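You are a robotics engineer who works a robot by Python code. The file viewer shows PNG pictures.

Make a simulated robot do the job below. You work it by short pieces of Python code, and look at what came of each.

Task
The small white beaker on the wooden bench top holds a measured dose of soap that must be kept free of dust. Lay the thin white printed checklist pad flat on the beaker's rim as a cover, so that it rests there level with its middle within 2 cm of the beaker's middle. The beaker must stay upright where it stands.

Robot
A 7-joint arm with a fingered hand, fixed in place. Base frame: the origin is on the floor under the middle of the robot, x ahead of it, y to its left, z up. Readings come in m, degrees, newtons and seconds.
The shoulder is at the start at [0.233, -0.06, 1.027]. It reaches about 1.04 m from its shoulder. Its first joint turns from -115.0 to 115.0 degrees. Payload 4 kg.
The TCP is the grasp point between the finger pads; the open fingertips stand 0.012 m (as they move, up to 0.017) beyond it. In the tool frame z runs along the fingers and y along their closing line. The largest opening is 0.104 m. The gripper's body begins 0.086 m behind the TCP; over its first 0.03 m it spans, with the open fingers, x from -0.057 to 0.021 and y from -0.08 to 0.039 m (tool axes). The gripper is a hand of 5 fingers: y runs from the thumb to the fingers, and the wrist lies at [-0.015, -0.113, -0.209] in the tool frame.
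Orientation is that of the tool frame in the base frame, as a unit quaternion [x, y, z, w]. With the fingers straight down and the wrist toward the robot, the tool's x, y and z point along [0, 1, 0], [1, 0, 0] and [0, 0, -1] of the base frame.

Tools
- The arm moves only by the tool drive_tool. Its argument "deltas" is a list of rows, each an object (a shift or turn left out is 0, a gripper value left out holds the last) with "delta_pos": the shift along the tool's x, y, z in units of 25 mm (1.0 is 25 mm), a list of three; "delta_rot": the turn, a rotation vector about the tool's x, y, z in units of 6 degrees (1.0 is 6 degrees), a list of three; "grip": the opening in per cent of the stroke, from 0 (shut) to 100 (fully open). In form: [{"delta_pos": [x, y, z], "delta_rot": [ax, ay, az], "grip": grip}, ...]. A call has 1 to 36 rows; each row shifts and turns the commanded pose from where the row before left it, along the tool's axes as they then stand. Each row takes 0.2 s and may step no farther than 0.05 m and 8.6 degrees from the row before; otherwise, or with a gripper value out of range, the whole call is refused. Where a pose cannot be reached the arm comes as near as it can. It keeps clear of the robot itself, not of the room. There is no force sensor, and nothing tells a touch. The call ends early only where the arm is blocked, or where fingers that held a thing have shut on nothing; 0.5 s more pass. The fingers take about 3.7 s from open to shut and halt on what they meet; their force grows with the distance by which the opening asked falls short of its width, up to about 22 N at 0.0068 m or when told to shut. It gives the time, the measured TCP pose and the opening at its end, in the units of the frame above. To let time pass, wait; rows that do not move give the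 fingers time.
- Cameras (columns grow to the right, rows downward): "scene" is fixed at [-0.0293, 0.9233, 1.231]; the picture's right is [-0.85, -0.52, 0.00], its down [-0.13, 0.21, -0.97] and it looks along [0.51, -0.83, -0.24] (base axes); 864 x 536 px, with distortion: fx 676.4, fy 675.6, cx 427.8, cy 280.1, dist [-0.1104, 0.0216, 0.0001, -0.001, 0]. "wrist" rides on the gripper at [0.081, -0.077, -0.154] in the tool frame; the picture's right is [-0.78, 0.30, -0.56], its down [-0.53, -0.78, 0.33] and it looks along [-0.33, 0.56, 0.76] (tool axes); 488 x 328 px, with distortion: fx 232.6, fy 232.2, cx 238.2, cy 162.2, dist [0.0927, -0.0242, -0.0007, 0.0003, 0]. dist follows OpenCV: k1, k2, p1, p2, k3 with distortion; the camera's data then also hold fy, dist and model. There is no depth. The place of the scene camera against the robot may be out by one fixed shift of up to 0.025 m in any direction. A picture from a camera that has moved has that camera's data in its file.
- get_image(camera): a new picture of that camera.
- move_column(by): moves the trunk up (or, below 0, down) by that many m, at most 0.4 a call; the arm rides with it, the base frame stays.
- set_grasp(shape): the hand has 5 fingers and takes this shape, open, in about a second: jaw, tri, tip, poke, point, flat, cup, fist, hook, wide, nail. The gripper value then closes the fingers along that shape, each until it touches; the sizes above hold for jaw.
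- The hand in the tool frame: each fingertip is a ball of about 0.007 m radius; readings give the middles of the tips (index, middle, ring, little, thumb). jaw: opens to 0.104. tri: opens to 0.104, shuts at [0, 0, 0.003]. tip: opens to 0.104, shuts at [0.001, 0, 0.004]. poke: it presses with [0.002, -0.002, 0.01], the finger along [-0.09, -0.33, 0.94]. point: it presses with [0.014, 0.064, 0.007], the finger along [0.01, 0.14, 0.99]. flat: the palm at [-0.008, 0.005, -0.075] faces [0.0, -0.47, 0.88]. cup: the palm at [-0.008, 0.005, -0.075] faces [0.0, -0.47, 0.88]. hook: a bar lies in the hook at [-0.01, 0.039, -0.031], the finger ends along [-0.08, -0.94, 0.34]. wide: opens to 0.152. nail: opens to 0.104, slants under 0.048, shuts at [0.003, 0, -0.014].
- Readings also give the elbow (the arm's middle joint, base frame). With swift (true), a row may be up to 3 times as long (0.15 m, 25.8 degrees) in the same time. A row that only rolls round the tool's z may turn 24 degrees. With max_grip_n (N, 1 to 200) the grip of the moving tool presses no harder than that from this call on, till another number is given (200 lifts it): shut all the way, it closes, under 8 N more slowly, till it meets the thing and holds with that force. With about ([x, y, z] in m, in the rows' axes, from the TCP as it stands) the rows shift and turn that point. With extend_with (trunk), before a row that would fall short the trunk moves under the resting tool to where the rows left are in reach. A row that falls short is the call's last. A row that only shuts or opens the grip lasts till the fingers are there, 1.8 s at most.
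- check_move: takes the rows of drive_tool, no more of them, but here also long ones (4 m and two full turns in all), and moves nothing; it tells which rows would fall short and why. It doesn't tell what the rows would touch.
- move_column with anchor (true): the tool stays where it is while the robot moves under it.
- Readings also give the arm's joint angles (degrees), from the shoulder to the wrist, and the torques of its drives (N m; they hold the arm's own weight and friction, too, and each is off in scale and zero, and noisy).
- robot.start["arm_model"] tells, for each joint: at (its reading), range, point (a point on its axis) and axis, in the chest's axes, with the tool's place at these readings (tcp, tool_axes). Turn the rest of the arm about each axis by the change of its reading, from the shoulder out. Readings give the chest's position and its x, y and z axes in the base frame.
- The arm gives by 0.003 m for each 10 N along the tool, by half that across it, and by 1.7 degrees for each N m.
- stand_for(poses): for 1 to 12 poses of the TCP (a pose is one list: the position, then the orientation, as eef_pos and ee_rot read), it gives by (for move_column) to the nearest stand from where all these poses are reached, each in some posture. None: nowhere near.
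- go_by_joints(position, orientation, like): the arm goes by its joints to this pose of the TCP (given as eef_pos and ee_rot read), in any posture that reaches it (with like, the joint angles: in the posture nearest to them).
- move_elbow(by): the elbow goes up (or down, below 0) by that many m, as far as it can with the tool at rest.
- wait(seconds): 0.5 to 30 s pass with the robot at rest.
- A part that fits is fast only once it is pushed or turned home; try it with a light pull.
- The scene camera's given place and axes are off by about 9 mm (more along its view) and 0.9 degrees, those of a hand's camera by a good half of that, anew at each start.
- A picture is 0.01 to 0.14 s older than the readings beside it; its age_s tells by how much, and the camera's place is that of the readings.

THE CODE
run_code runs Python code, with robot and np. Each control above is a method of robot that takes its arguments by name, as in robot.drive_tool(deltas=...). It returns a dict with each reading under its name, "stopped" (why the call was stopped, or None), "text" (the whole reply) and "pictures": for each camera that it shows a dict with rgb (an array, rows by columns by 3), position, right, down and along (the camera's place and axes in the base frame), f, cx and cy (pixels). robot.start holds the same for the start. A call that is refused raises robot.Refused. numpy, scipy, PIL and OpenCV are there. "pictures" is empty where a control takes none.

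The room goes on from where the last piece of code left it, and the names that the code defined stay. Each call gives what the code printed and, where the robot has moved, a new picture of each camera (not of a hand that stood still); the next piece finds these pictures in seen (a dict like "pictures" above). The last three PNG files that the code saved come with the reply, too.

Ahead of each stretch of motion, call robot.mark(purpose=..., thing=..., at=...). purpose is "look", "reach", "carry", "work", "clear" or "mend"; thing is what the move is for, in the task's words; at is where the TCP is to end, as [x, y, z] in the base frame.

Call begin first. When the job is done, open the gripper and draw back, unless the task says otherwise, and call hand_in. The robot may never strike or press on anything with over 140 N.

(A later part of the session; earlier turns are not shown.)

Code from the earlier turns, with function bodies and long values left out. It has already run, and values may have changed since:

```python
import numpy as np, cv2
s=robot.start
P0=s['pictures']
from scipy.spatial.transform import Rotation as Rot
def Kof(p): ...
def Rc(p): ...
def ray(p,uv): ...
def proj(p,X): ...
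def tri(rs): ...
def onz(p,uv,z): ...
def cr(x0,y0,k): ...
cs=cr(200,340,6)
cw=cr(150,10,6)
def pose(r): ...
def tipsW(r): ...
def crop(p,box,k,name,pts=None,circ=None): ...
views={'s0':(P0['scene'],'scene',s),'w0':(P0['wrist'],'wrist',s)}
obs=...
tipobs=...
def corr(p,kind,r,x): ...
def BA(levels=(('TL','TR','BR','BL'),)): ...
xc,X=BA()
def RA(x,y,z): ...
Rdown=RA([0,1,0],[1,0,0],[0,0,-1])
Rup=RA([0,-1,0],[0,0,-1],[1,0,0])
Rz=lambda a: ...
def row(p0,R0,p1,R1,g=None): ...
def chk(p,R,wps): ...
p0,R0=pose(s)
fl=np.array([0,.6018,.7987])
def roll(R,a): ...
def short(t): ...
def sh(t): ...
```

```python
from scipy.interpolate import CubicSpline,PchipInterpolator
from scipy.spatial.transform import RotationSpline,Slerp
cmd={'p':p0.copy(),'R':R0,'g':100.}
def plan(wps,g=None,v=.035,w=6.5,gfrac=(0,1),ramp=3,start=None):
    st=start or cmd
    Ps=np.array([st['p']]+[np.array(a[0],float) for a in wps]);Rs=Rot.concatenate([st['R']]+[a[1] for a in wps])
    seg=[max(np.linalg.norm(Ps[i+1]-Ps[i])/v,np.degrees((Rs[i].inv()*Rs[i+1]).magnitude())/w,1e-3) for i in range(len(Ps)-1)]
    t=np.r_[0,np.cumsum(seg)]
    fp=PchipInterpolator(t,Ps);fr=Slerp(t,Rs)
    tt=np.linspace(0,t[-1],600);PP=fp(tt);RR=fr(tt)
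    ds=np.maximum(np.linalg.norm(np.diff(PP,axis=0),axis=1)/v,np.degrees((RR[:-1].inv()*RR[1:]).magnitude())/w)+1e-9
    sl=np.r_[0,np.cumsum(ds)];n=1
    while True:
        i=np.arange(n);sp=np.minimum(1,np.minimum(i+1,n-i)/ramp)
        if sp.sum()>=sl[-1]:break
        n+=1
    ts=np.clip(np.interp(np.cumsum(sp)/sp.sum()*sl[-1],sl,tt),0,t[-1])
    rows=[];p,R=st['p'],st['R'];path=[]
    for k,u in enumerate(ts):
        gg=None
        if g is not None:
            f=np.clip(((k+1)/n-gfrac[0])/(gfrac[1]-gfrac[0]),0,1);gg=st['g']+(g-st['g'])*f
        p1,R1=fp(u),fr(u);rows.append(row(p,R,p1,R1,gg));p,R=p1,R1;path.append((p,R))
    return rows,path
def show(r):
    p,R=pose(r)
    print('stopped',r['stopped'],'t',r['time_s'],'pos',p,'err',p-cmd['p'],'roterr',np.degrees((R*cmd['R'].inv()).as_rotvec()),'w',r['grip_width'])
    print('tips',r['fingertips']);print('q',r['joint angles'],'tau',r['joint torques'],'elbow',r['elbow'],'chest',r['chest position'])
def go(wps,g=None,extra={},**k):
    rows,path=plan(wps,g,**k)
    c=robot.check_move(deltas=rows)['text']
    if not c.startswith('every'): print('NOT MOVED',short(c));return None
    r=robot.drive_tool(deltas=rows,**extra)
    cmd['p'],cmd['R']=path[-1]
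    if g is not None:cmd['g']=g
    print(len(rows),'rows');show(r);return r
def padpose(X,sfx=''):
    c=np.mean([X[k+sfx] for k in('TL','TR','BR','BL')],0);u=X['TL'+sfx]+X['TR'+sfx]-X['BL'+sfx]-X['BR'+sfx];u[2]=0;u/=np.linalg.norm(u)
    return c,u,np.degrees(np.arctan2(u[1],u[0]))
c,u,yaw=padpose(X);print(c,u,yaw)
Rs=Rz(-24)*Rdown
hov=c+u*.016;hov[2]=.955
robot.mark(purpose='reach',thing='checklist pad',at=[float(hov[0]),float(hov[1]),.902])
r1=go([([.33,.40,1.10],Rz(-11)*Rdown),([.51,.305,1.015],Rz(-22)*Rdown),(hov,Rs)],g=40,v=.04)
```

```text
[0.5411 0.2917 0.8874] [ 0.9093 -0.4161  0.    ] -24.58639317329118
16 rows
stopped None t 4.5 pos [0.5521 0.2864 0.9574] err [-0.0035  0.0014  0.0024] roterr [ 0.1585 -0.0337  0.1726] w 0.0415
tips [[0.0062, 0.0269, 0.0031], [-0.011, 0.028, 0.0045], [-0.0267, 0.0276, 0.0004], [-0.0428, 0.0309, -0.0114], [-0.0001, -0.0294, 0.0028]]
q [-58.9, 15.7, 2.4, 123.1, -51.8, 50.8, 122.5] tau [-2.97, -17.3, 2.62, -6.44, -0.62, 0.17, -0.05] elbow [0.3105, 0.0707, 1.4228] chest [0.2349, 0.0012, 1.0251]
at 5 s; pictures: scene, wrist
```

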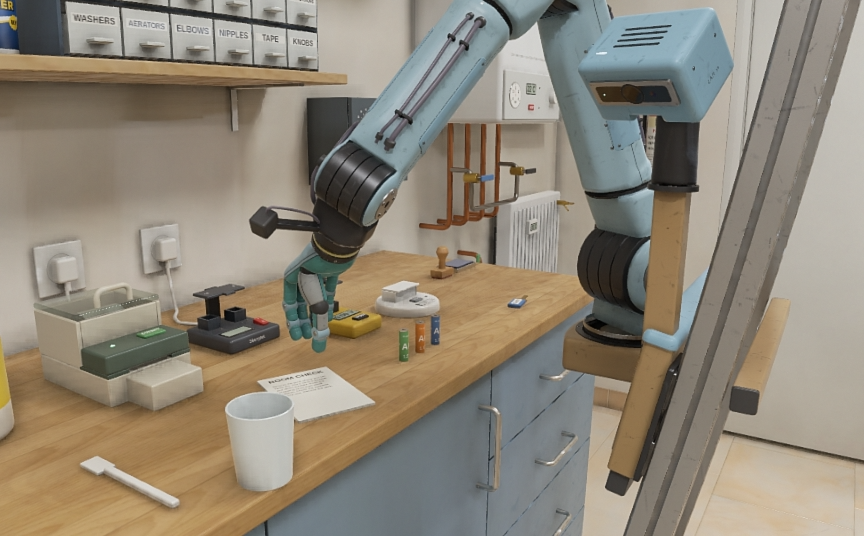

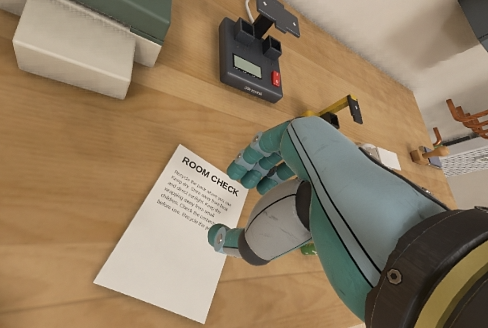

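```python
g1=robot.get_image(camera='wrist');print(g1['text']);print({k:v for k,v in g1['pictures']['wrist'].items() if k!='rgb'})
print({k:v for k,v in seen['wrist'].items() if k!='rgb'})
w1=g1['pictures']['wrist'];s1=robot.get_image(camera='scene')['pictures']['scene']
crop(w1,(80,130,300,328),6,'a.png')
crop(w1,(200,0,488,180),5,'b.png')
sc=corr(s1,'scene',r1,xc);T=tipsW(r1);d=(T-sc['position'])@sc['along']
crop(s1,(250,290,390,430),8,'c.png',proj(sc,T),.007*sc['f']/d)
```

```text
taken
{'position': array([0.5164, 0.3893, 1.1108]), 'right': array([-0.0428, -0.8314,  0.554 ]), 'down': array([-0.9266, -0.1742, -0.3333]), 'along': array([ 0.3736, -0.5276, -0.7629]), 'f': 232.6, 'cx': 238.2, 'cy': 162.2, 'fy': 232.2, 'dist': array([ 0.0927, -0.0242, -0.0007,  0.0003,  0.    ]), 'model': 'radial', 'age_s': 0.049}
{'position': array([0.5164, 0.3893, 1.1108]), 'right': array([-0.0428, -0.8314,  0.554 ]), 'down': array([-0.9266, -0.1742, -0.3333]), 'along': array([ 0.3736, -0.5276, -0.7629]), 'f': 232.6, 'cx': 238.2, 'cy': 162.2, 'fy': 232.2, 'dist': array([ 0.0927, -0.0242, -0.0007,  0.0003,  0.    ]), 'model': 'radial', 'age_s': 0.049}
at 5 s; pictures: a.png, b.png, c.png
```

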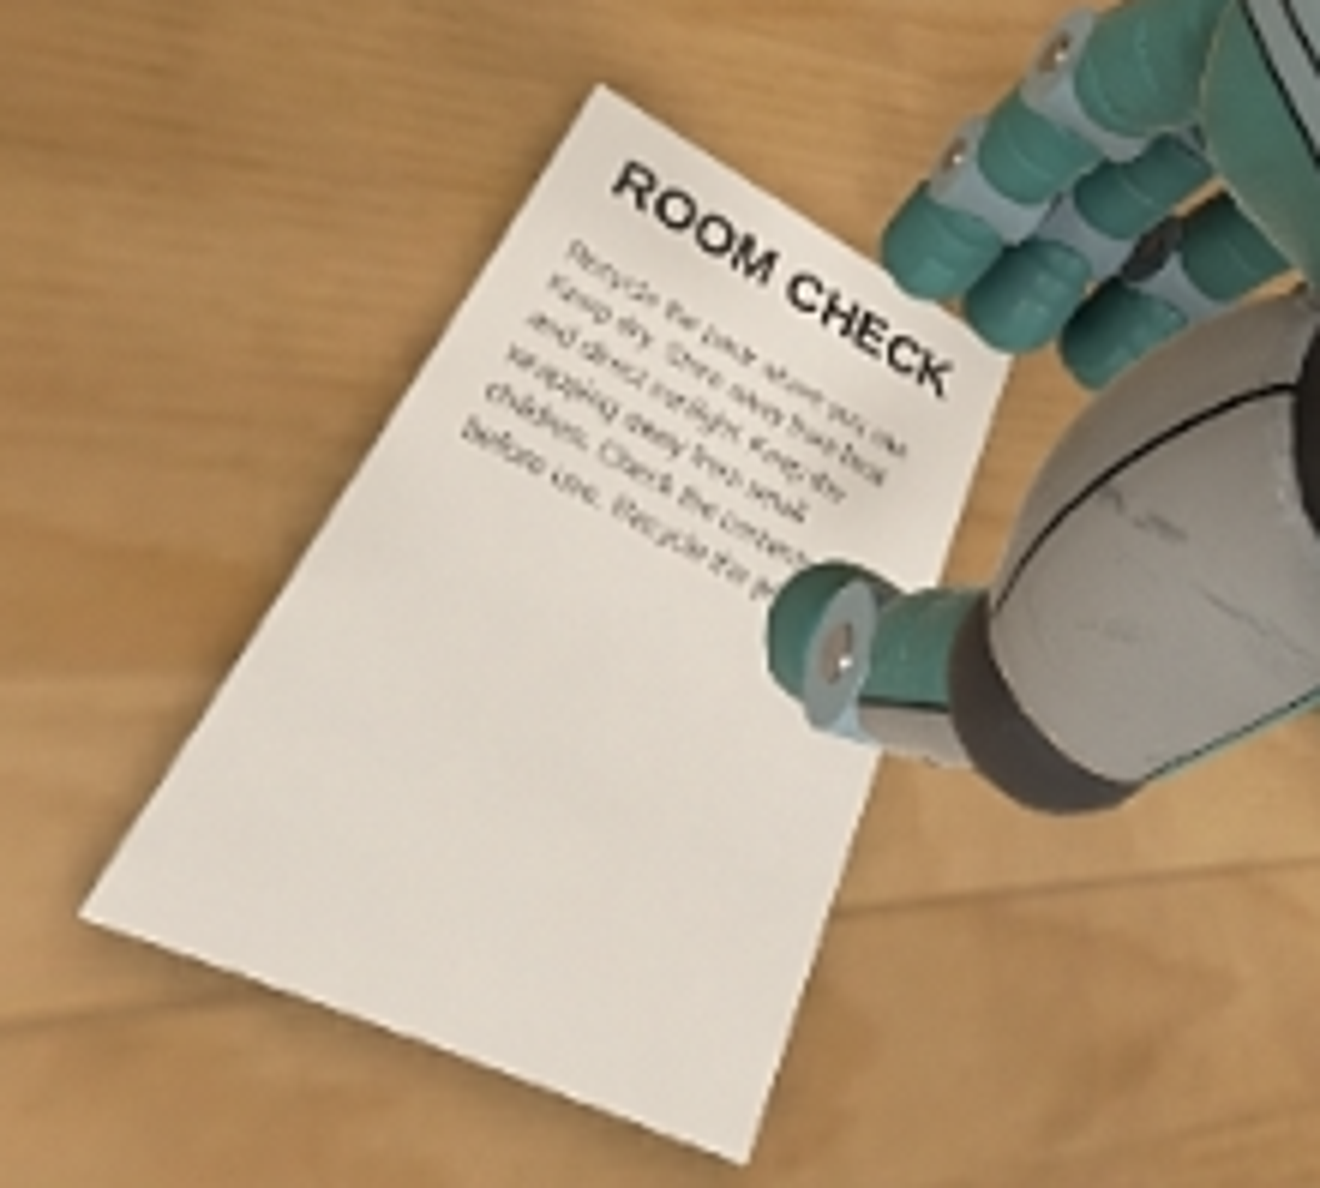

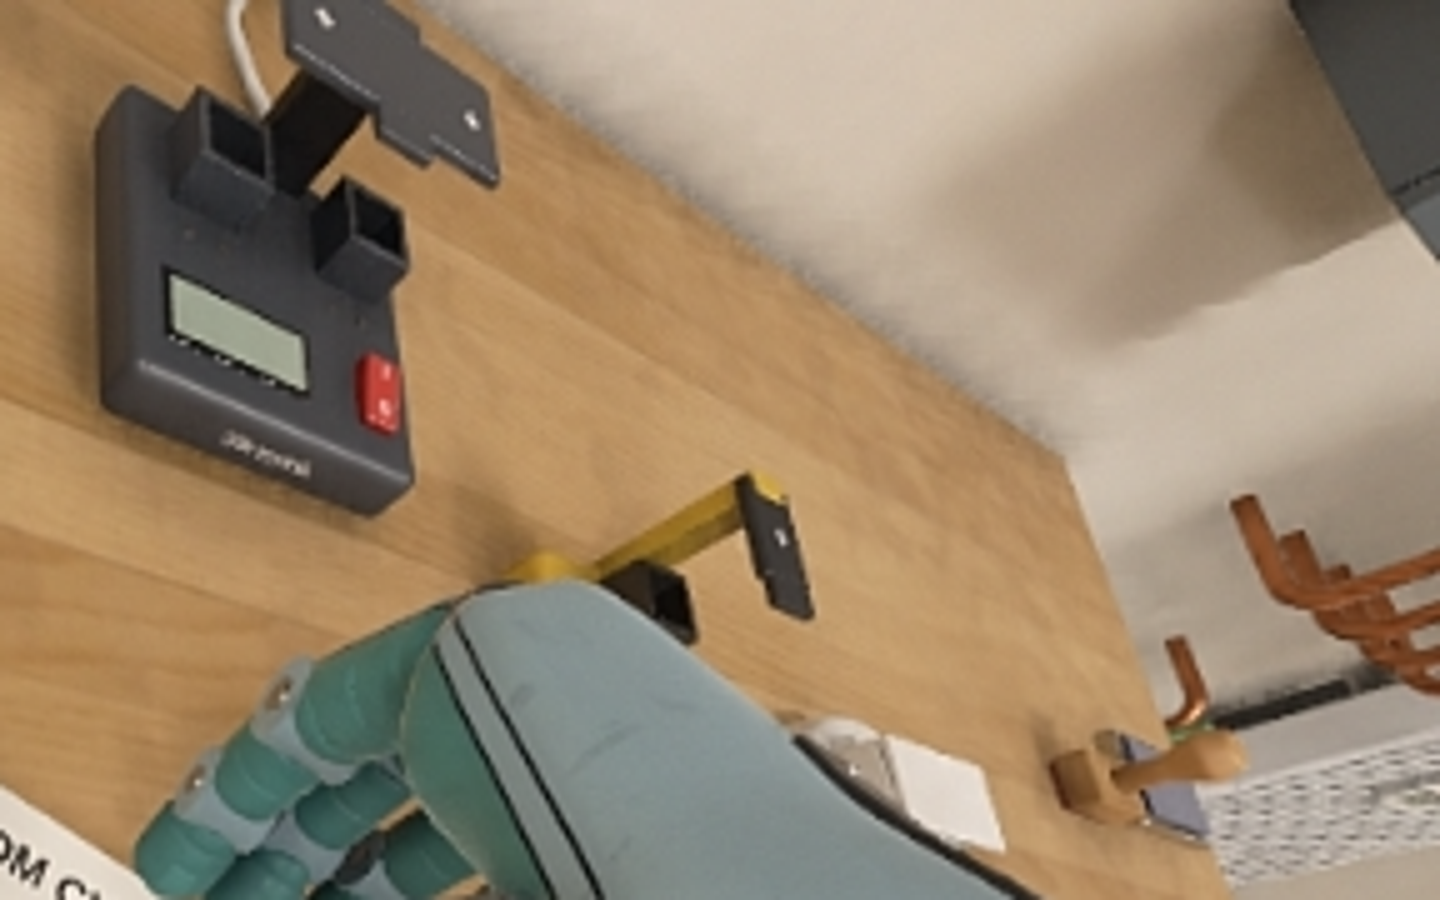

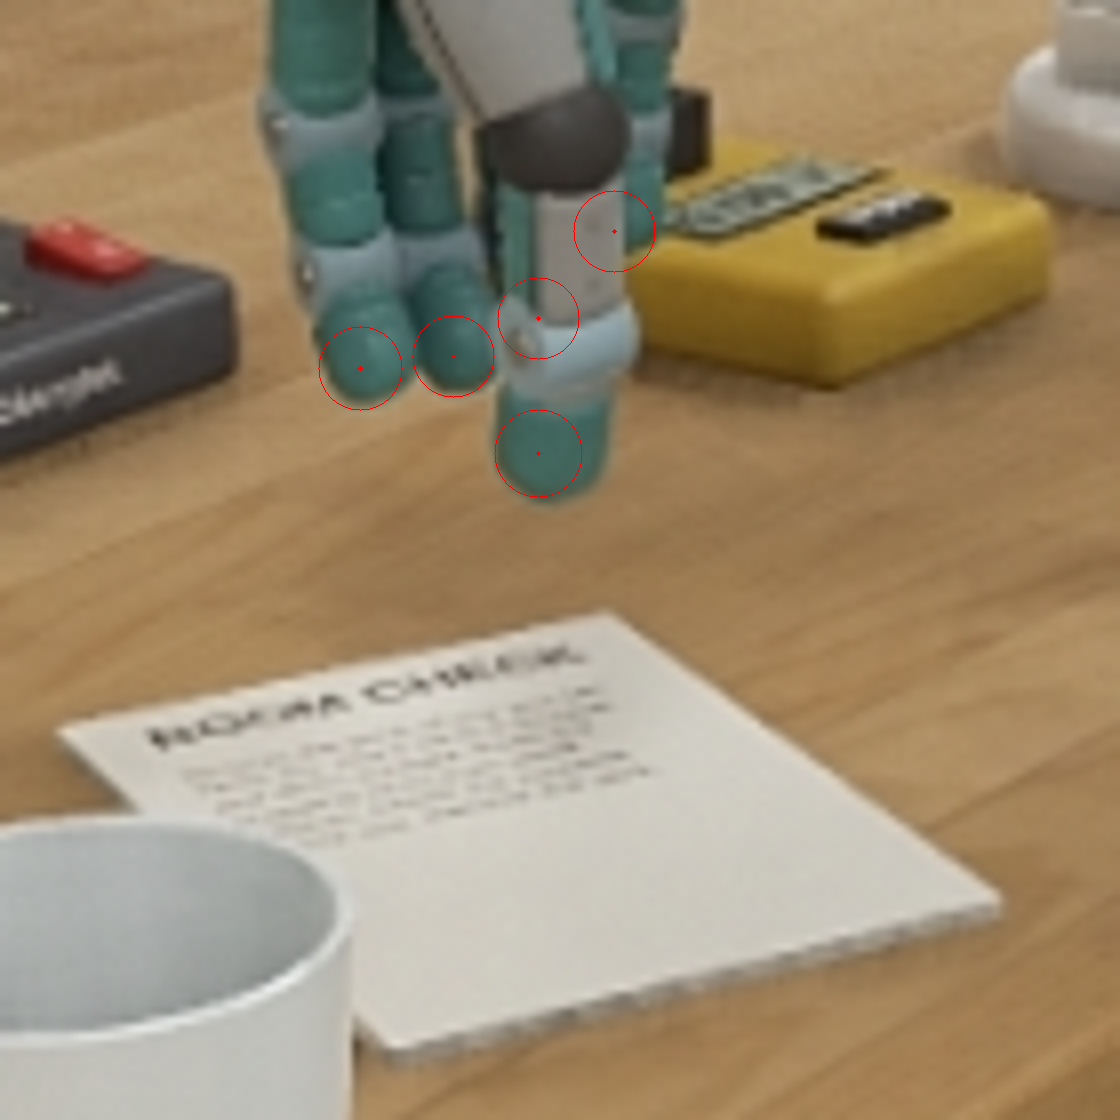

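```python
views['w1']=(w1,'wrist',r1);views['s1']=(s1,'scene',r1)
a=cr(80,130,6);b=cr(200,0,5);c_=cr(250,290,8)
obs+=[('w1','TL',a(600,82),.4),('w1','BL',a(78,914),.4),('w1','BR',a(748,1165),.4),('w1','TR',a(1011,352),.7),
('w1','red',b(380,392),.8),('w1','lcd',b(237,331),.6),('w1','stamp',b(1220,755),1.2)]
tipobs+=[('s1',0,c_(364,360),.7),('s1',1,c_(455,351),.7),('s1',4,c_(550,452),1),('w1',0,a(930,252),1),('w1',1,a(1010,308),1),('w1',2,a(1102,347),1)]
xc,X=BA()
C=np.array([X[k] for k in('TL','TR','BR','BL')]);print(np.linalg.norm(C-np.roll(C,-1,0),axis=1),padpose(X))
sc=corr(*views['s0'],xc);wc=corr(*views['w0'],xc)
z=X['TL'][2]-.003
print([onz(sc,cs(*q),z) for q in((260,1015),(800,680),(1315,362))],[onz(wc,cw(*q),z) for q in((10,225),(400,532),(640,720))])
for r,w in((s,P0['wrist']),(r1,w1)):
    p,R=pose(r);print(R.inv().apply(w['position']-p))
```

```text
cost 17.778833705200807 scene [ 0.0032 -0.0131  0.0106] [-0.0147 -0.023   0.5992] wrist [-0.0028 -0.0035 -0.0061] [ 0.3094 -0.1365  0.3766]
BL [0.4998 0.3667 0.8835] [0.0008 0.0009 0.0009]
BR [0.4566 0.2725 0.8834] [0.0008 0.0009 0.0009]
TL [0.6324 0.3061 0.8836] [0.0009 0.0009 0.001 ]
TR [0.5899 0.2122 0.8835] [0.001  0.0013 0.001 ]
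green [0.7537 0.3819 0.9542] [0.0055 0.0033 0.0025]
keys [ 0.9128 -0.3778  1.1184] [0.0168 0.0197 0.0041]
lcd [0.7681 0.219  0.9073] [0.0033 0.0025 0.0024]
red [0.7664 0.1666 0.9111] [0.0042 0.0037 0.0028]
rim [0.443  0.4796 0.9602] [0.0028 0.0019 0.0019]
stamp [ 0.7414 -0.3657  0.9397] [0.0056 0.0106 0.0035]
big ('w0', 4) [ 0.2322 -2.6187]
[0.1031 0.1463 0.1037 0.1458] (array([0.5447, 0.2894, 0.8835]), array([ 0.9103, -0.4139,  0.    ]), np.float64(-24.44729055498941))
[array([0.4178, 0.5333, 0.8806]), array([0.4172, 0.4016, 0.8806]), array([0.415 , 0.2322, 0.8806])] [array([0.4174, 0.5925, 0.8806]), array([0.4171, 0.425 , 0.8806]), array([0.4162, 0.297 , 0.8806])]
[ 0.0809 -0.0771 -0.1537]
[ 0.0801 -0.0743 -0.1531]
at 5 s; pictures: none, as the robot has not moved
```

```python
camT=R0.inv().apply(P0['wrist']['position']-p0);camR=R0.inv()*Rot.from_matrix(Rc(P0['wrist']))
def settled(r,w):
    R=Rot.from_matrix(Rc(w))*camR.inv();q=dict(r);q['eef_pos']=w['position']-R.apply(camT);q['ee_rot']=R.as_quat();return q
r1s=settled(r1,w1);show(r1s)
views['w1']=(w1,'wrist',r1s);views['s1']=(s1,'scene',r1s)
xc,X=BA()
C=np.array([X[k] for k in('TL','TR','BR','BL')]);print(np.linalg.norm(C-np.roll(C,-1,0),axis=1),padpose(X))
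sc=corr(*views['s0'],xc);wc=corr(*views['w0'],xc)
z=X['TL'][2]-.003
print([onz(sc,cs(*q),z) for q in((260,1015),(800,680),(1315,362))],[onz(wc,cw(*q),z) for q in((10,225),(400,532),(640,720))])
print(robot.check_move(deltas=[{'delta_pos':[0,0,0]}])['text'],tipsW(r1s))
```

```text
stopped None t 4.5 pos [0.5543 0.2848 0.9567] err [-0.0013 -0.0002  0.0017] roterr [0.2283 0.0265 0.2516] w 0.0415
tips [[0.0062, 0.0269, 0.0031], [-0.011, 0.028, 0.0045], [-0.0267, 0.0276, 0.0004], [-0.0428, 0.0309, -0.0114], [-0.0001, -0.0294, 0.0028]]
q [-58.9, 15.7, 2.4, 123.1, -51.8, 50.8, 122.5] tau [-2.97, -17.3, 2.62, -6.44, -0.62, 0.17, -0.05] elbow [0.3105, 0.0707, 1.4228] chest [0.2349, 0.0012, 1.0251]
cost 13.457852289383517 scene [ 0.0032 -0.0122  0.011 ] [-0.0045 -0.0423  0.5793] wrist [-0.0025 -0.0022 -0.0066] [ 0.3515 -0.1543  0.4304]
BL [0.5009 0.3665 0.8832] [0.0008 0.0009 0.0009]
BR [0.4574 0.272  0.8831] [0.0008 0.0009 0.0009]
TL [0.6338 0.3056 0.8833] [0.0009 0.0009 0.001 ]
TR [0.591  0.2116 0.8833] [0.001  0.0013 0.001 ]
green [0.7555 0.3813 0.954 ] [0.0055 0.0033 0.0025]
keys [ 0.9132 -0.3782  1.1186] [0.0168 0.0197 0.0041]
lcd [0.7698 0.2181 0.907 ] [0.0033 0.0026 0.0024]
red [0.7679 0.1657 0.9108] [0.0042 0.0037 0.0028]
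rim [0.4441 0.4794 0.96  ] [0.0028 0.0019 0.0019]
stamp [ 0.742  -0.3665  0.9398] [0.0056 0.0106 0.0035]
[0.1033 0.1467 0.104  0.1462] (array([0.5458, 0.2889, 0.8832]), array([ 0.9101, -0.4143,  0.    ]), np.float64(-24.478267618709026))
[array([0.4187, 0.5335, 0.8803]), array([0.418 , 0.4015, 0.8803]), array([0.4157, 0.2319, 0.8803])] [array([0.4188, 0.5925, 0.8803]), array([0.4185, 0.4248, 0.8803]), array([0.4174, 0.2966, 0.8803])]
every row is in reach
fingertips at the last pose, as now bent (base frame): [[0.582, 0.28, 0.951], [0.575, 0.264, 0.951], [0.569, 0.249, 0.955], [0.565, 0.233, 0.967], [0.528, 0.297, 0.952]] [[0.5814 0.2797 0.9535]
 [0.5755 0.2635 0.9521]
 [0.5688 0.2493 0.9561]
 [0.5654 0.2331 0.9679]
 [0.5274 0.2966 0.9539]]
at 5 s; pictures: scene, wrist
```

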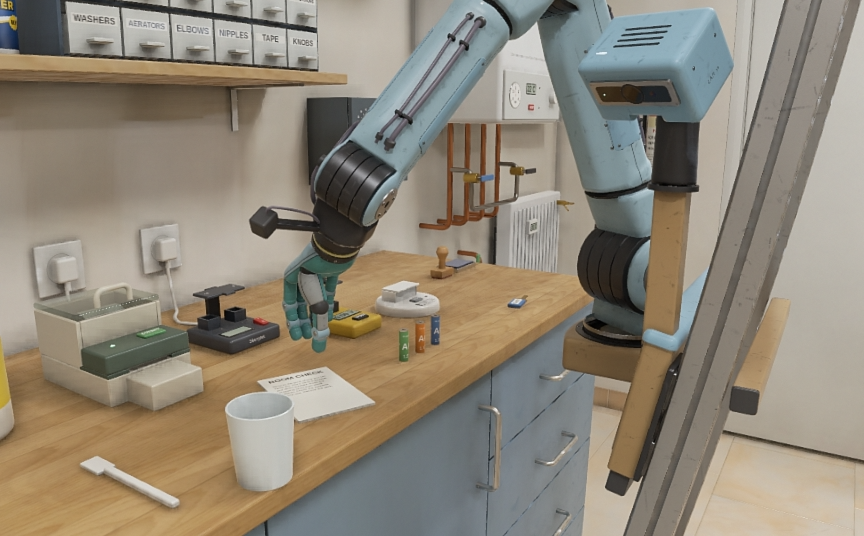

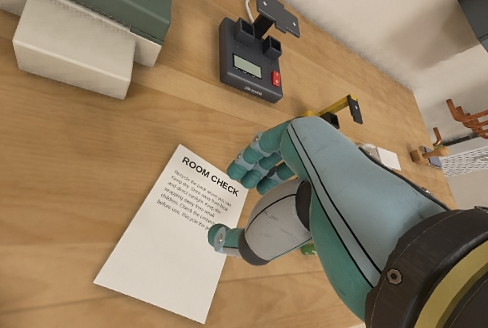

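```python
c,u,yaw=padpose(X);vv=np.array([-u[1],u[0],0])
pp=c+u*.016+vv*.001;pp[2]=.8905
for yw in(0,-5,-10):
    Re=Rz(yw)*Rdown;Rg=Rz(yw)*Rup
    wps=[(pp,Rs),([.46,.31,.89],Re),([.45,.31,.95],Re),([.38,.32,.98],roll(Re,-90)),([.33,.32,.93],roll(Re,-170)),([.33,.32,.88],Rg),([.39,.315,.88],Rg),([.38,.315,1.0],Rg),([.39,.49,1.0],Rz(-15)*Rup),([.39,.49,.96],Rz(-15)*Rup),([.30,.52,.96],Rz(-15)*Rup)]
    print(yw,short(chk(cmd['p'],cmd['R'],wps)))
robot.mark(purpose='reach',thing='checklist pad',at=[float(v) for v in pp])
r2=go([(pp,Rs)],v=.015,ramp=4)
w2=robot.get_image(camera='wrist')['pictures']['wrist'];show(settled(r2,w2))
```

```text
0 every row is in reach
-5 every row is in reach
-10 every row is in reach
8 rows
stopped None t 6.5 pos [0.5605 0.2834 0.8963] err [-0.0003  0.0002  0.0058] roterr [0.4467 0.1535 0.1726] w 0.0423
tips [[0.0062, 0.0269, 0.0031], [-0.0115, 0.0273, 0.0044], [-0.0267, 0.0276, 0.0004], [-0.0428, 0.0309, -0.0114], [-0.0003, -0.0303, 0.003]]
q [-59.7, 22.4, 0.4, 125.6, -58.6, 44.5, 131.7] tau [-1.32, -14.16, 2.6, -3.75, -0.3, -0.41, -0.07] elbow [0.3337, 0.1084, 1.4029] chest [0.2346, 0.0011, 1.0253]
stopped None t 6.5 pos [0.56   0.2828 0.8959] err [-0.0007 -0.0004  0.0054] roterr [0.4075 0.0619 0.249 ] w 0.0423
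tips [[0.0062, 0.0269, 0.0031], [-0.0115, 0.0273, 0.0044], [-0.0267, 0.0276, 0.0004], [-0.0428, 0.0309, -0.0114], [-0.0003, -0.0303, 0.003]]
q [-59.7, 22.4, 0.4, 125.6, -58.6, 44.5, 131.7] tau [-1.32, -14.16, 2.6, -3.75, -0.3, -0.41, -0.07] elbow [0.3337, 0.1084, 1.4029] chest [0.2346, 0.0011, 1.0253]
at 6 s; pictures: scene, wrist
```

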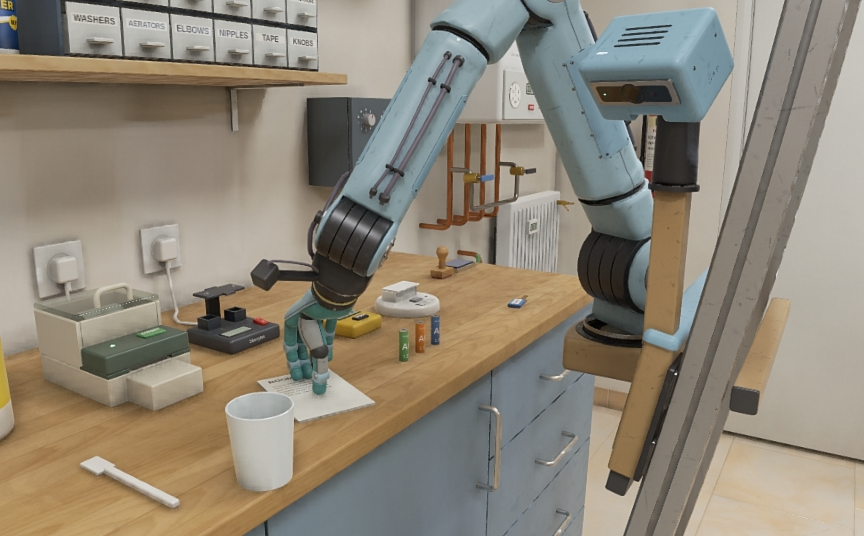

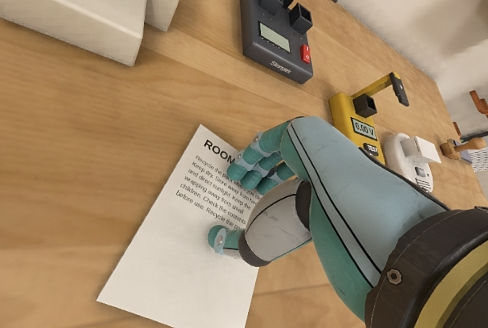

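```python
yw=-3;Re=Rz(yw)*Rdown
pe=np.array([.4455,.312,0])+Rz(yw).apply([.016,0,0]);pe[2]=.8915
robot.mark(purpose='work',thing='checklist pad',at=[float(v) for v in pe])
r3=go([(pe,Re)],v=.009,w=3,ramp=3)
w3=robot.get_image(camera='wrist')['pictures']['wrist'];r3s=settled(r3,w3);show(r3s)
s3=robot.get_image(camera='scene')['pictures']['scene']
crop(s3,(280,340,480,480),6,'a.png')
```

```text
14 rows
stopped None t 9.8 pos [0.4614 0.3112 0.8947] err [-0.0001  0.      0.0032] roterr [ 0.0746 -0.2451 -0.0788] w 0.0435
tips [[0.0065, 0.0322, 0.0043], [-0.0108, 0.0291, 0.0045], [-0.0267, 0.0276, 0.0004], [-0.0428, 0.0309, -0.0114], [-0.0004, -0.0284, 0.0035]]
q [-68.2, 17.7, 5.1, 134.3, -68.8, 40.9, 135.3] tau [-2.82, -12.42, 3.43, -3.87, -0.07, -0.9, -0.16] elbow [0.2943, 0.0952, 1.418] chest [0.2347, 0.001, 1.0252]
stopped None t 9.8 pos [0.4623 0.3116 0.8956] err [0.0008 0.0004 0.0041] roterr [ 0.1322 -0.2417 -0.0344] w 0.0435
tips [[0.0065, 0.0322, 0.0043], [-0.0108, 0.0291, 0.0045], [-0.0267, 0.0276, 0.0004], [-0.0428, 0.0309, -0.0114], [-0.0004, -0.0284, 0.0035]]
q [-68.2, 17.7, 5.1, 134.3, -68.8, 40.9, 135.3] tau [-2.82, -12.42, 3.43, -3.87, -0.07, -0.9, -0.16] elbow [0.2943, 0.0952, 1.418] chest [0.2347, 0.001, 1.0252]
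at 10 s; pictures: scene, wrist, a.png
```

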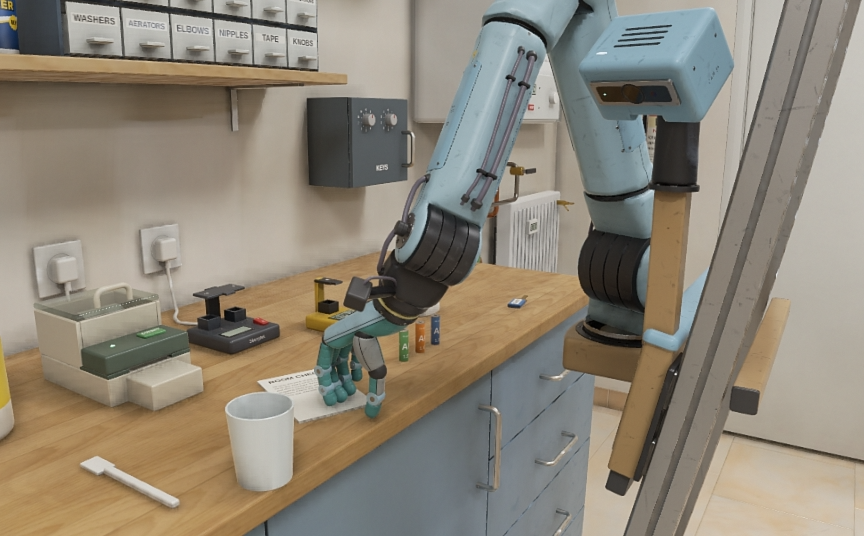

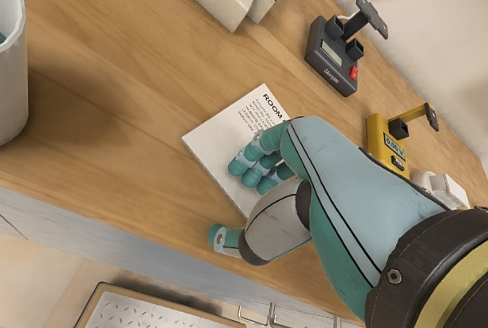

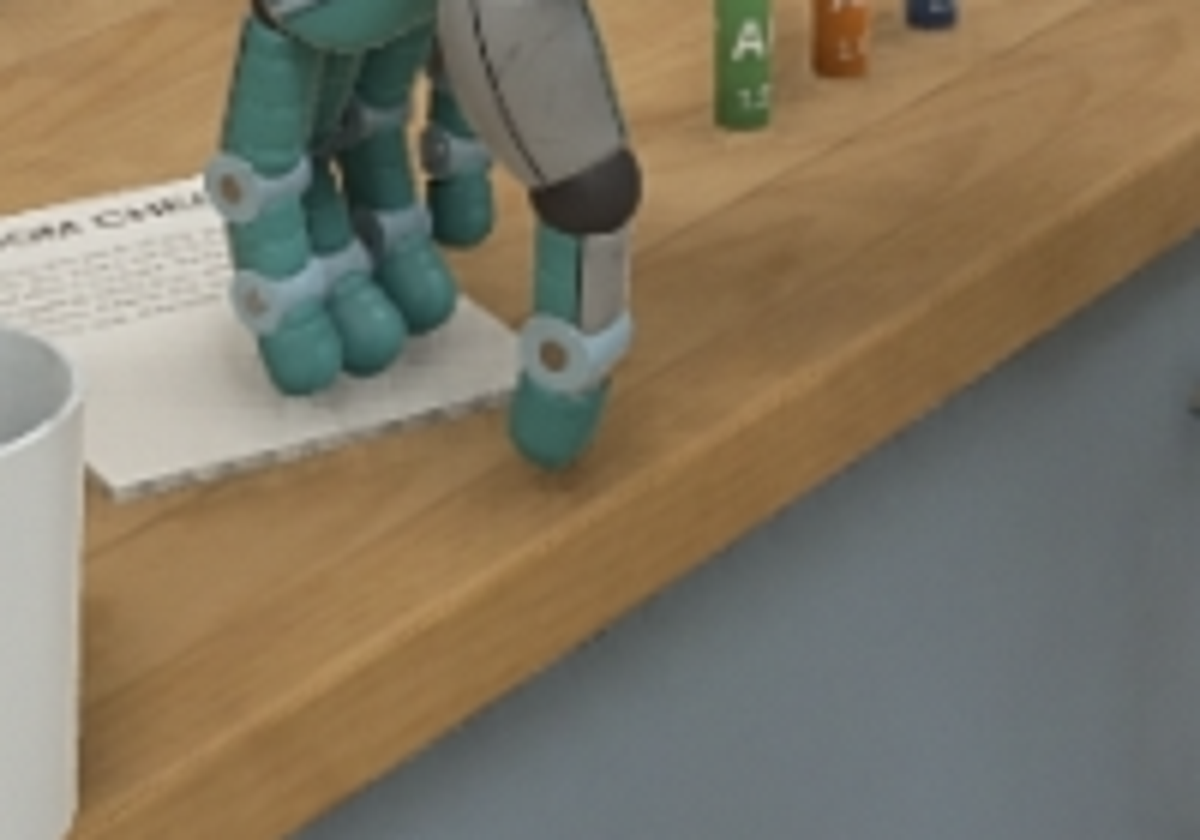

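```python
sc=corr(*views['s0'],xc);wc3=corr(w3,'wrist',r3s,xc);wc1=corr(*views['w1'],xc)
print('pad now',onz(wc3,(181,137.5),.8833),onz(wc3,(264,83),.8833))
print('drawer',onz(wc1,(123,99),.8805),onz(wc1,(18,67),.8805),'black',onz(wc1,(221,82),.8805),onz(wc1,(274,103),.8805),'yellow',onz(sc,(353,338),.8805))
c,u,yaw=padpose(X)
gp=55
ti=np.array([.0062,.0346,.0035]);tt_=np.array([0,-.0368,.003])
def pushpose(cen,yw,gap,z):
    Rp=Rz(yw+90-4.4)*Rdown*Rot.from_euler('y',-6,degrees=True)
    uu=Rz(yw).apply([1,0,0])
    mid=Rp.apply((ti+tt_)/2)
    p=np.array(cen)+uu*(.0735+.0066+gap)-mid;p[2]=z
    return p,Rp
pa,Ra=pushpose(c,yaw,.008,.890)
for nm,t in(('index',ti),('thumb',tt_),('middle',[-.011,.036,.0045]),('little',[-.043,.038,-.013])):
    q=pa+Ra.apply(t);print(nm,q,Rz(-yaw).apply(q-c))
# arc
yend=-5;xend=.4455
Rad=(c[0]-xend)/(np.sin(np.radians(yend))-np.sin(np.radians(yaw)))
def arc(yw):
    a0,a1=np.radians([yaw,yw]);return c+Rad*np.array([-(np.sin(a1)-np.sin(a0)),np.cos(a1)-np.cos(a0),0])
print(Rad,arc(yend))
pb,Rb=pushpose(arc(yend),yend,0,.890)
Rg=Rz(yend)*Rup
sl=Slerp([0,1],Rot.concatenate([Re,Ra]))
wA=[(cmd['p']+[.004,0,.025],sl(.04)),([.55,.28,.935],sl(.55)),(pa+[0,0,.025],Ra),(pa,Ra)]
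sl2=Slerp([0,1],Rot.concatenate([Rb,Rg]))
wps=wA+[(pb,Rb),(pb+[.005,0,.04],Rb),([.42,.32,.98],sl2(.5)),([.34,.325,.94],Rg),([.34,.325,.88],Rg),([.39,.32,.88],Rg),([.38,.315,1.0],Rg),([.39,.49,1.0],Rz(-15)*Rup),([.39,.49,.96],Rz(-15)*Rup),([.30,.52,.96],Rz(-15)*Rup)]
print(short(chk(cmd['p'],cmd['R'],wps)))
```

```text
pad now [0.498  0.3692 0.8833] [0.6303 0.3085 0.8833]
drawer [0.6718 0.3667 0.8805] [0.6728 0.4449 0.8805] black [0.7472 0.2472 0.8805] [0.7481 0.1444 0.8805] yellow [0.642  0.0821 0.8805]
index [0.6405 0.2851 0.8859] [0.0878 0.0358 0.0026]
thumb [0.6114 0.2197 0.887 ] [ 0.0884 -0.0358  0.0038]
middle [0.6563 0.2781 0.8867] [0.1051 0.0359 0.0034]
little [0.6835 0.2653 0.9074] [0.1351 0.0356 0.0242]
0.30648495401694015 [0.4455 0.3153 0.8832]
every row is in reach
at 10 s; pictures: scene, wrist
```

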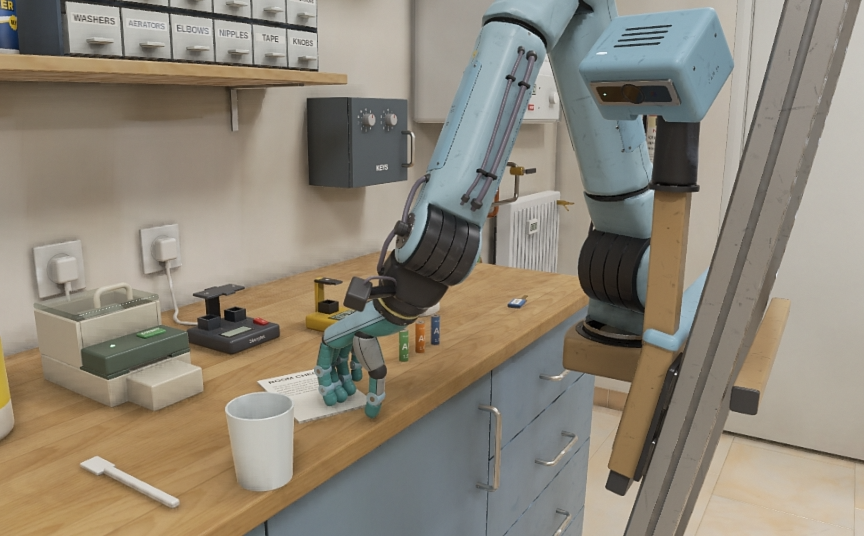

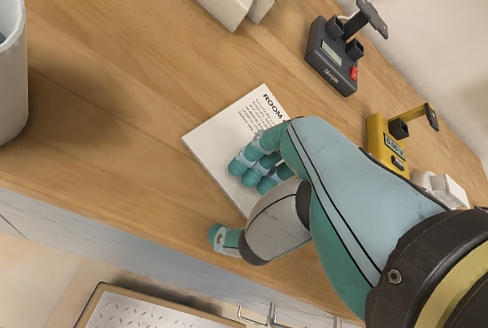

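```python
pa[2]=.8905
wA=[(cmd['p']+[.003,0,.022],sl(.02)),([.55,.28,.935],sl(.58)),(pa+[0,0,.022],Ra),(pa,Ra)]
robot.mark(purpose='mend',thing='checklist pad',at=[float(v) for v in pa])
r4=go(wA,g=gp,gfrac=(.2,.7),v=.02,w=7,ramp=3)
w4=robot.get_image(camera='wrist')['pictures']['wrist'];r4s=settled(r4,w4);show(r4s);print(tipsW(r4s))
s4=robot.get_image(camera='scene')['pictures']['scene']
crop(s4,(240,300,400,430),8,'a.png')
```

```text
15 rows
stopped None t 13.3 pos [0.6264 0.2517 0.8927] err [-0.0025 -0.0003  0.0022] roterr [0.2408 0.0182 0.1204] w 0.0562
tips [[0.0059, 0.0366, 0.0039], [-0.0113, 0.0361, 0.0036], [-0.0275, 0.0356, 0.0001], [-0.043, 0.0383, -0.0117], [-0.0002, -0.0358, 0.0031]]
q [2.1, 24.3, 40.6, 131.8, -162.8, 6.7, 129.9] tau [-1.96, -15.19, 5.29, -5.17, -0.17, 0.31, 0.0] elbow [0.4363, -0.0401, 1.4016] chest [0.235, 0.0008, 1.0251]
stopped None t 13.3 pos [0.6273 0.2494 0.8917] err [-0.0016 -0.0026  0.0012] roterr [0.2761 0.0709 0.2048] w 0.0562
tips [[0.0059, 0.0366, 0.0039], [-0.0113, 0.0361, 0.0036], [-0.0275, 0.0356, 0.0001], [-0.043, 0.0383, -0.0117], [-0.0002, -0.0358, 0.0031]]
q [2.1, 24.3, 40.6, 131.8, -162.8, 6.7, 129.9] tau [-1.96, -15.19, 5.29, -5.17, -0.17, 0.31, 0.0] elbow [0.4363, -0.0401, 1.4016] chest [0.235, 0.0008, 1.0251]
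[[0.6401 0.2842 0.8873]
 [0.6548 0.2755 0.8893]
 [0.6684 0.2675 0.8945]
 [0.6821 0.263  0.9078]
 [0.6106 0.2178 0.8885]]
at 13 s; pictures: scene, wrist, a.png
```

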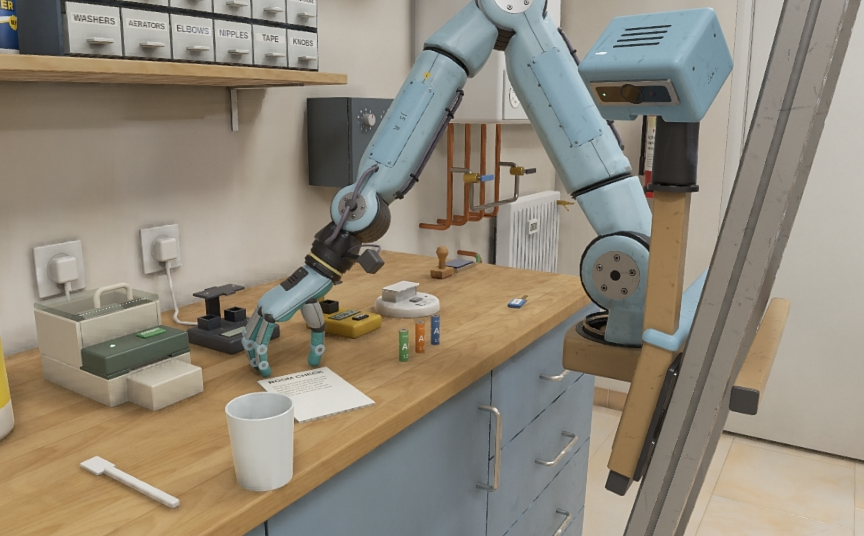

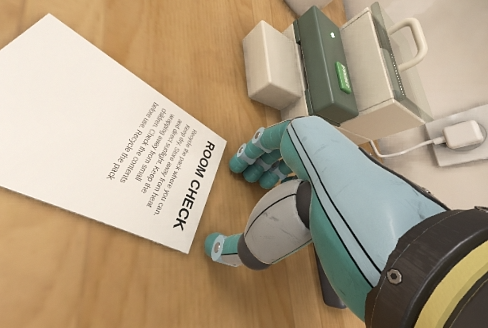

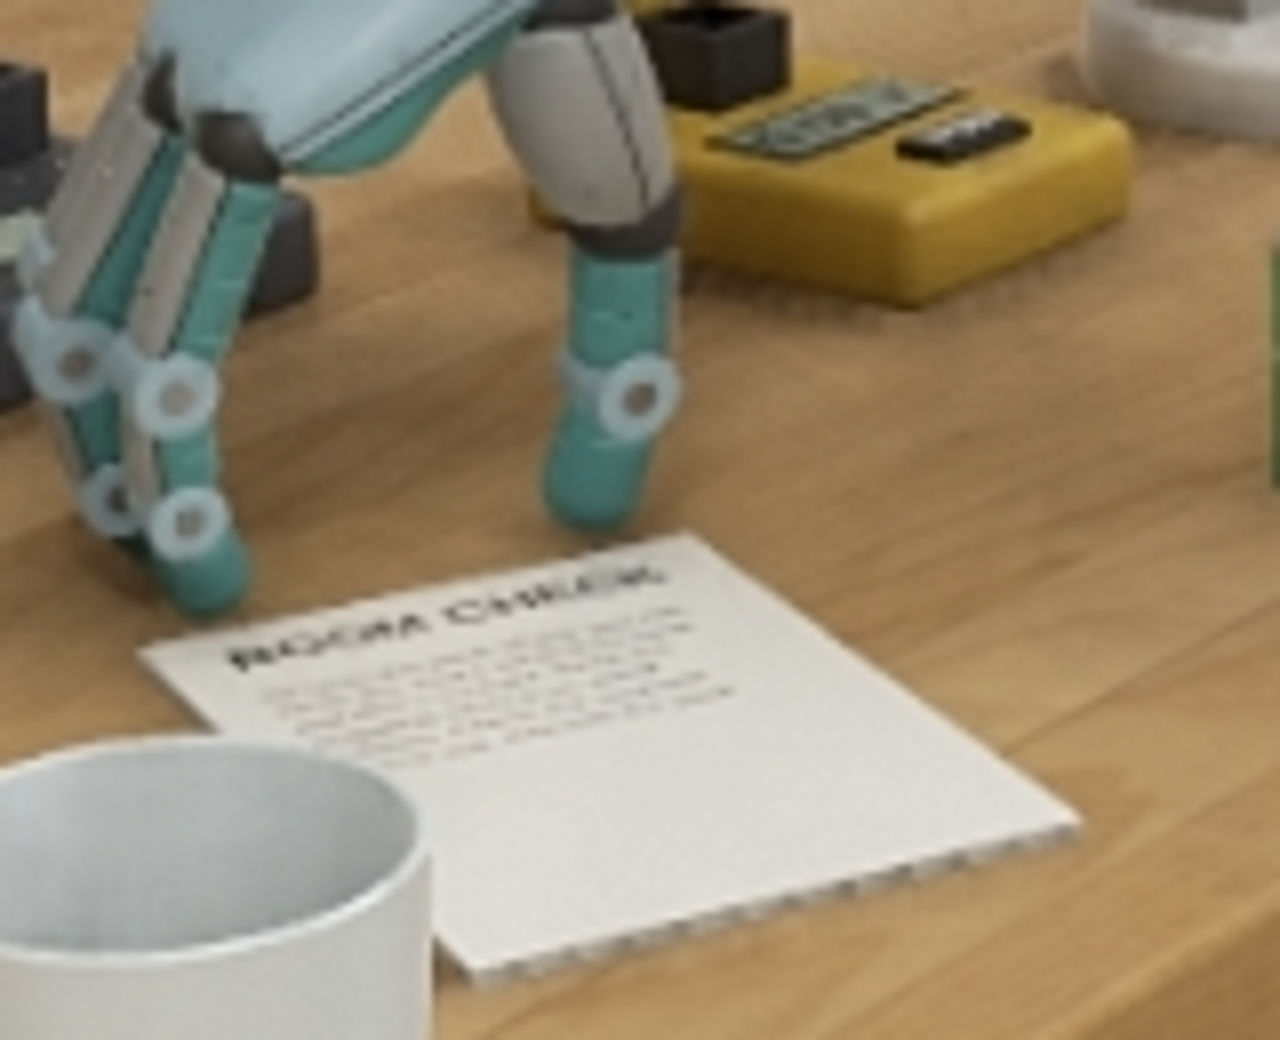

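```python
wc4=corr(w4,'wrist',r4s,xc)
print([onz(wc4,q,.8833) for q in((227,140.5),(188,254),(47,12))])
zp=.8905
wB=[pushpose(arc(y_),y_,0,zp) for y_ in np.linspace(yaw,yend,9)]
rest=[(pb+[.005,0,.04],Rb),([.42,.32,.98],sl2(.5)),([.34,.325,.94],Rg),([.34,.325,.88],Rg),([.39,.32,.88],Rg),([.38,.315,1.0],Rg),([.39,.49,1.0],Rz(-15)*Rup),([.39,.49,.96],Rz(-15)*Rup),([.30,.52,.96],Rz(-15)*Rup)]
print(short(chk(cmd['p'],cmd['R'],wB+rest)))
robot.mark(purpose='work',thing='checklist pad',at=[float(v) for v in wB[-1][0]])
r5=go(wB[:6],v=.008,w=3,ramp=2)
w5=robot.get_image(camera='wrist')['pictures']['wrist'];r5s=settled(r5,w5);show(r5s);print(tipsW(r5s))
s5=robot.get_image(camera='scene')['pictures']['scene']
crop(s5,(270,330,470,470),6,'a.png')
```

```text
[array([0.634 , 0.3073, 0.8833]), array([0.591 , 0.2132, 0.8833]), array([0.5015, 0.3667, 0.8833])]
every row is in reach
11 rows
stopped None t 16.1 pos [0.5643 0.2936 0.8922] err [-0.001   0.001   0.0017] roterr [ 0.2003 -0.0611 -0.4541] w 0.0568
tips [[0.0059, 0.0366, 0.0039], [-0.0113, 0.0361, 0.0036], [-0.0275, 0.0356, 0.0001], [-0.043, 0.0383, -0.0117], [-0.0002, -0.0358, 0.0031]]
q [5.0, 27.4, 53.2, 134.1, -139.4, 8.6, 101.1] tau [-3.6, -13.5, 6.48, -3.75, -0.11, -0.7, -0.1] elbow [0.4514, -0.0492, 1.3932] chest [0.2349, 0.0008, 1.0255]
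stopped None t 16.1 pos [0.5651 0.2926 0.8937] err [-0.0002  0.      0.0032] roterr [ 0.151  -0.0085 -0.2221] w 0.0568
tips [[0.0059, 0.0366, 0.0039], [-0.0113, 0.0361, 0.0036], [-0.0275, 0.0356, 0.0001], [-0.043, 0.0383, -0.0117], [-0.0002, -0.0358, 0.0031]]
q [5.0, 27.4, 53.2, 134.1, -139.4, 8.6, 101.1] tau [-3.6, -13.5, 6.48, -3.75, -0.11, -0.7, -0.1] elbow [0.4514, -0.0492, 1.3932] chest [0.2349, 0.0008, 1.0255]
[[0.5705 0.3293 0.8893]
 [0.5867 0.3238 0.8914]
 [0.6016 0.3187 0.8966]
 [0.616  0.3171 0.9099]
 [0.5552 0.2582 0.8906]]
at 16 s; pictures: scene, wrist, a.png
```

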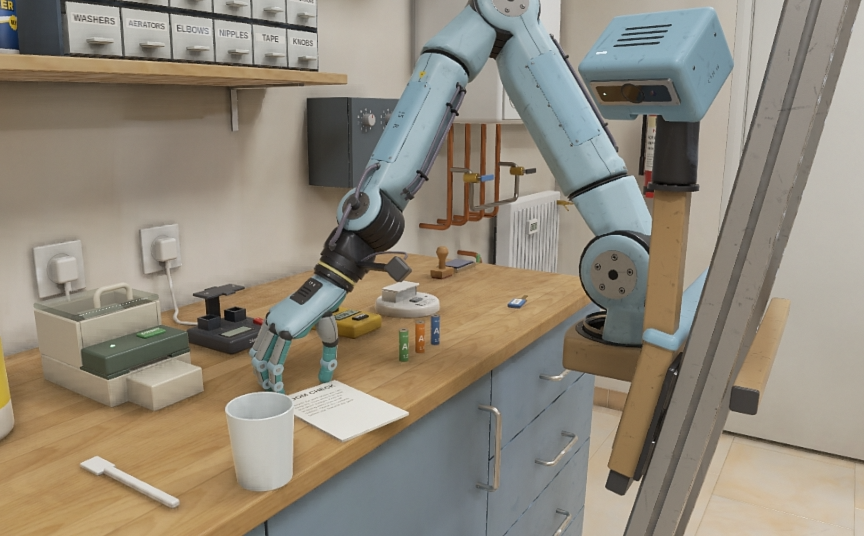

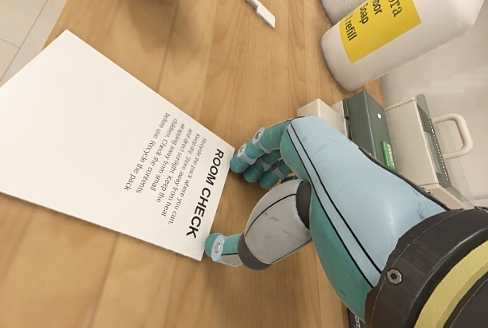

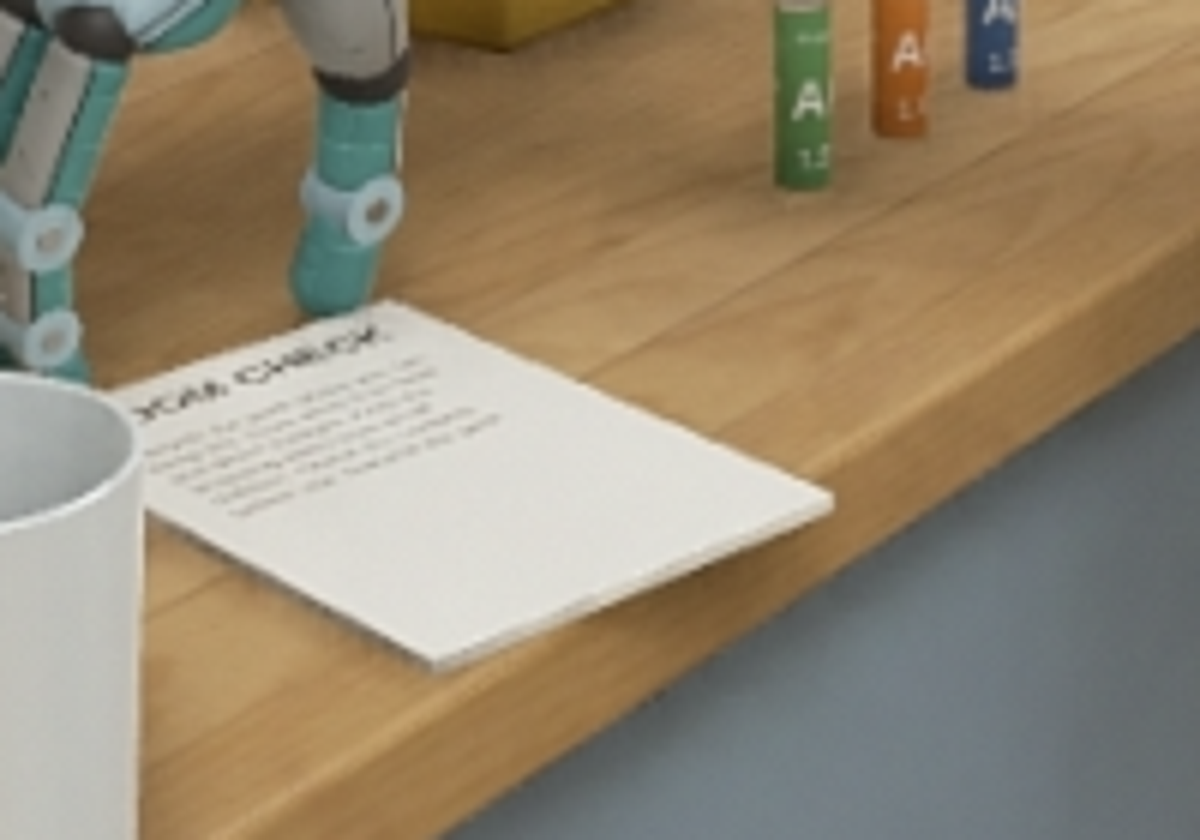

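```python
a=cr(270,330,6)
print('TR,BR,BL',[onz(sc,a(*q),.8833) for q in((389,298),(834,493),(436,660))])
wc5=corr(w5,'wrist',r5s,xc);print([onz(wc5,q,.8833) for q in((235,148),(201,261),(67,29))])
wC=[(p-[0,0,.0003],R) for p,R in wB[6:]]
r6=go(wC,v=.008,w=3,ramp=2)
w6=robot.get_image(camera='wrist')['pictures']['wrist'];r6s=settled(r6,w6);show(r6s);print(tipsW(r6s))
s6=robot.get_image(camera='scene')['pictures']['scene']
crop(s6,(270,340,470,480),6,'a.png')
crop(w6,(0,0,260,280),4,'b.png')
```

```text
TR,BR,BL [array([0.5485, 0.2418, 0.8833]), array([0.4033, 0.2741, 0.8833]), array([0.4256, 0.3758, 0.8833])]
[array([0.5715, 0.3478, 0.8833]), array([0.5494, 0.246 , 0.8833]), array([0.429 , 0.3789, 0.8833])]
7 rows
stopped None t 18.1 pos [0.5286 0.309  0.8932] err [0.0004 0.     0.003 ] roterr [-0.0702 -0.0923 -0.3683] w 0.0564
tips [[0.0059, 0.0366, 0.0039], [-0.0113, 0.0361, 0.0036], [-0.0275, 0.0356, 0.0001], [-0.043, 0.0383, -0.0117], [-0.0002, -0.0358, 0.0031]]
q [3.9, 27.8, 56.3, 135.6, -140.1, 7.9, 98.5] tau [-2.51, -13.28, 6.85, -4.34, -0.17, -0.58, -0.02] elbow [0.4508, -0.0405, 1.3915] chest [0.2349, 0.0008, 1.0255]
stopped None t 18.1 pos [0.5278 0.3075 0.8917] err [-0.0003 -0.0015  0.0015] roterr [-0.0815 -0.1763 -0.1691] w 0.0564
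tips [[0.0059, 0.0366, 0.0039], [-0.0113, 0.0361, 0.0036], [-0.0275, 0.0356, 0.0001], [-0.043, 0.0383, -0.0117], [-0.0002, -0.0358, 0.0031]]
q [3.9, 27.8, 56.3, 135.6, -140.1, 7.9, 98.5] tau [-2.51, -13.28, 6.85, -4.34, -0.17, -0.58, -0.02] elbow [0.4508, -0.0405, 1.3915] chest [0.2349, 0.0008, 1.0255]
[[0.5286 0.3445 0.8872]
 [0.5453 0.3411 0.8894]
 [0.5607 0.338  0.8946]
 [0.5751 0.3384 0.908 ]
 [0.5224 0.2721 0.8887]]
at 18 s; pictures: scene, wrist, a.png, b.png
```

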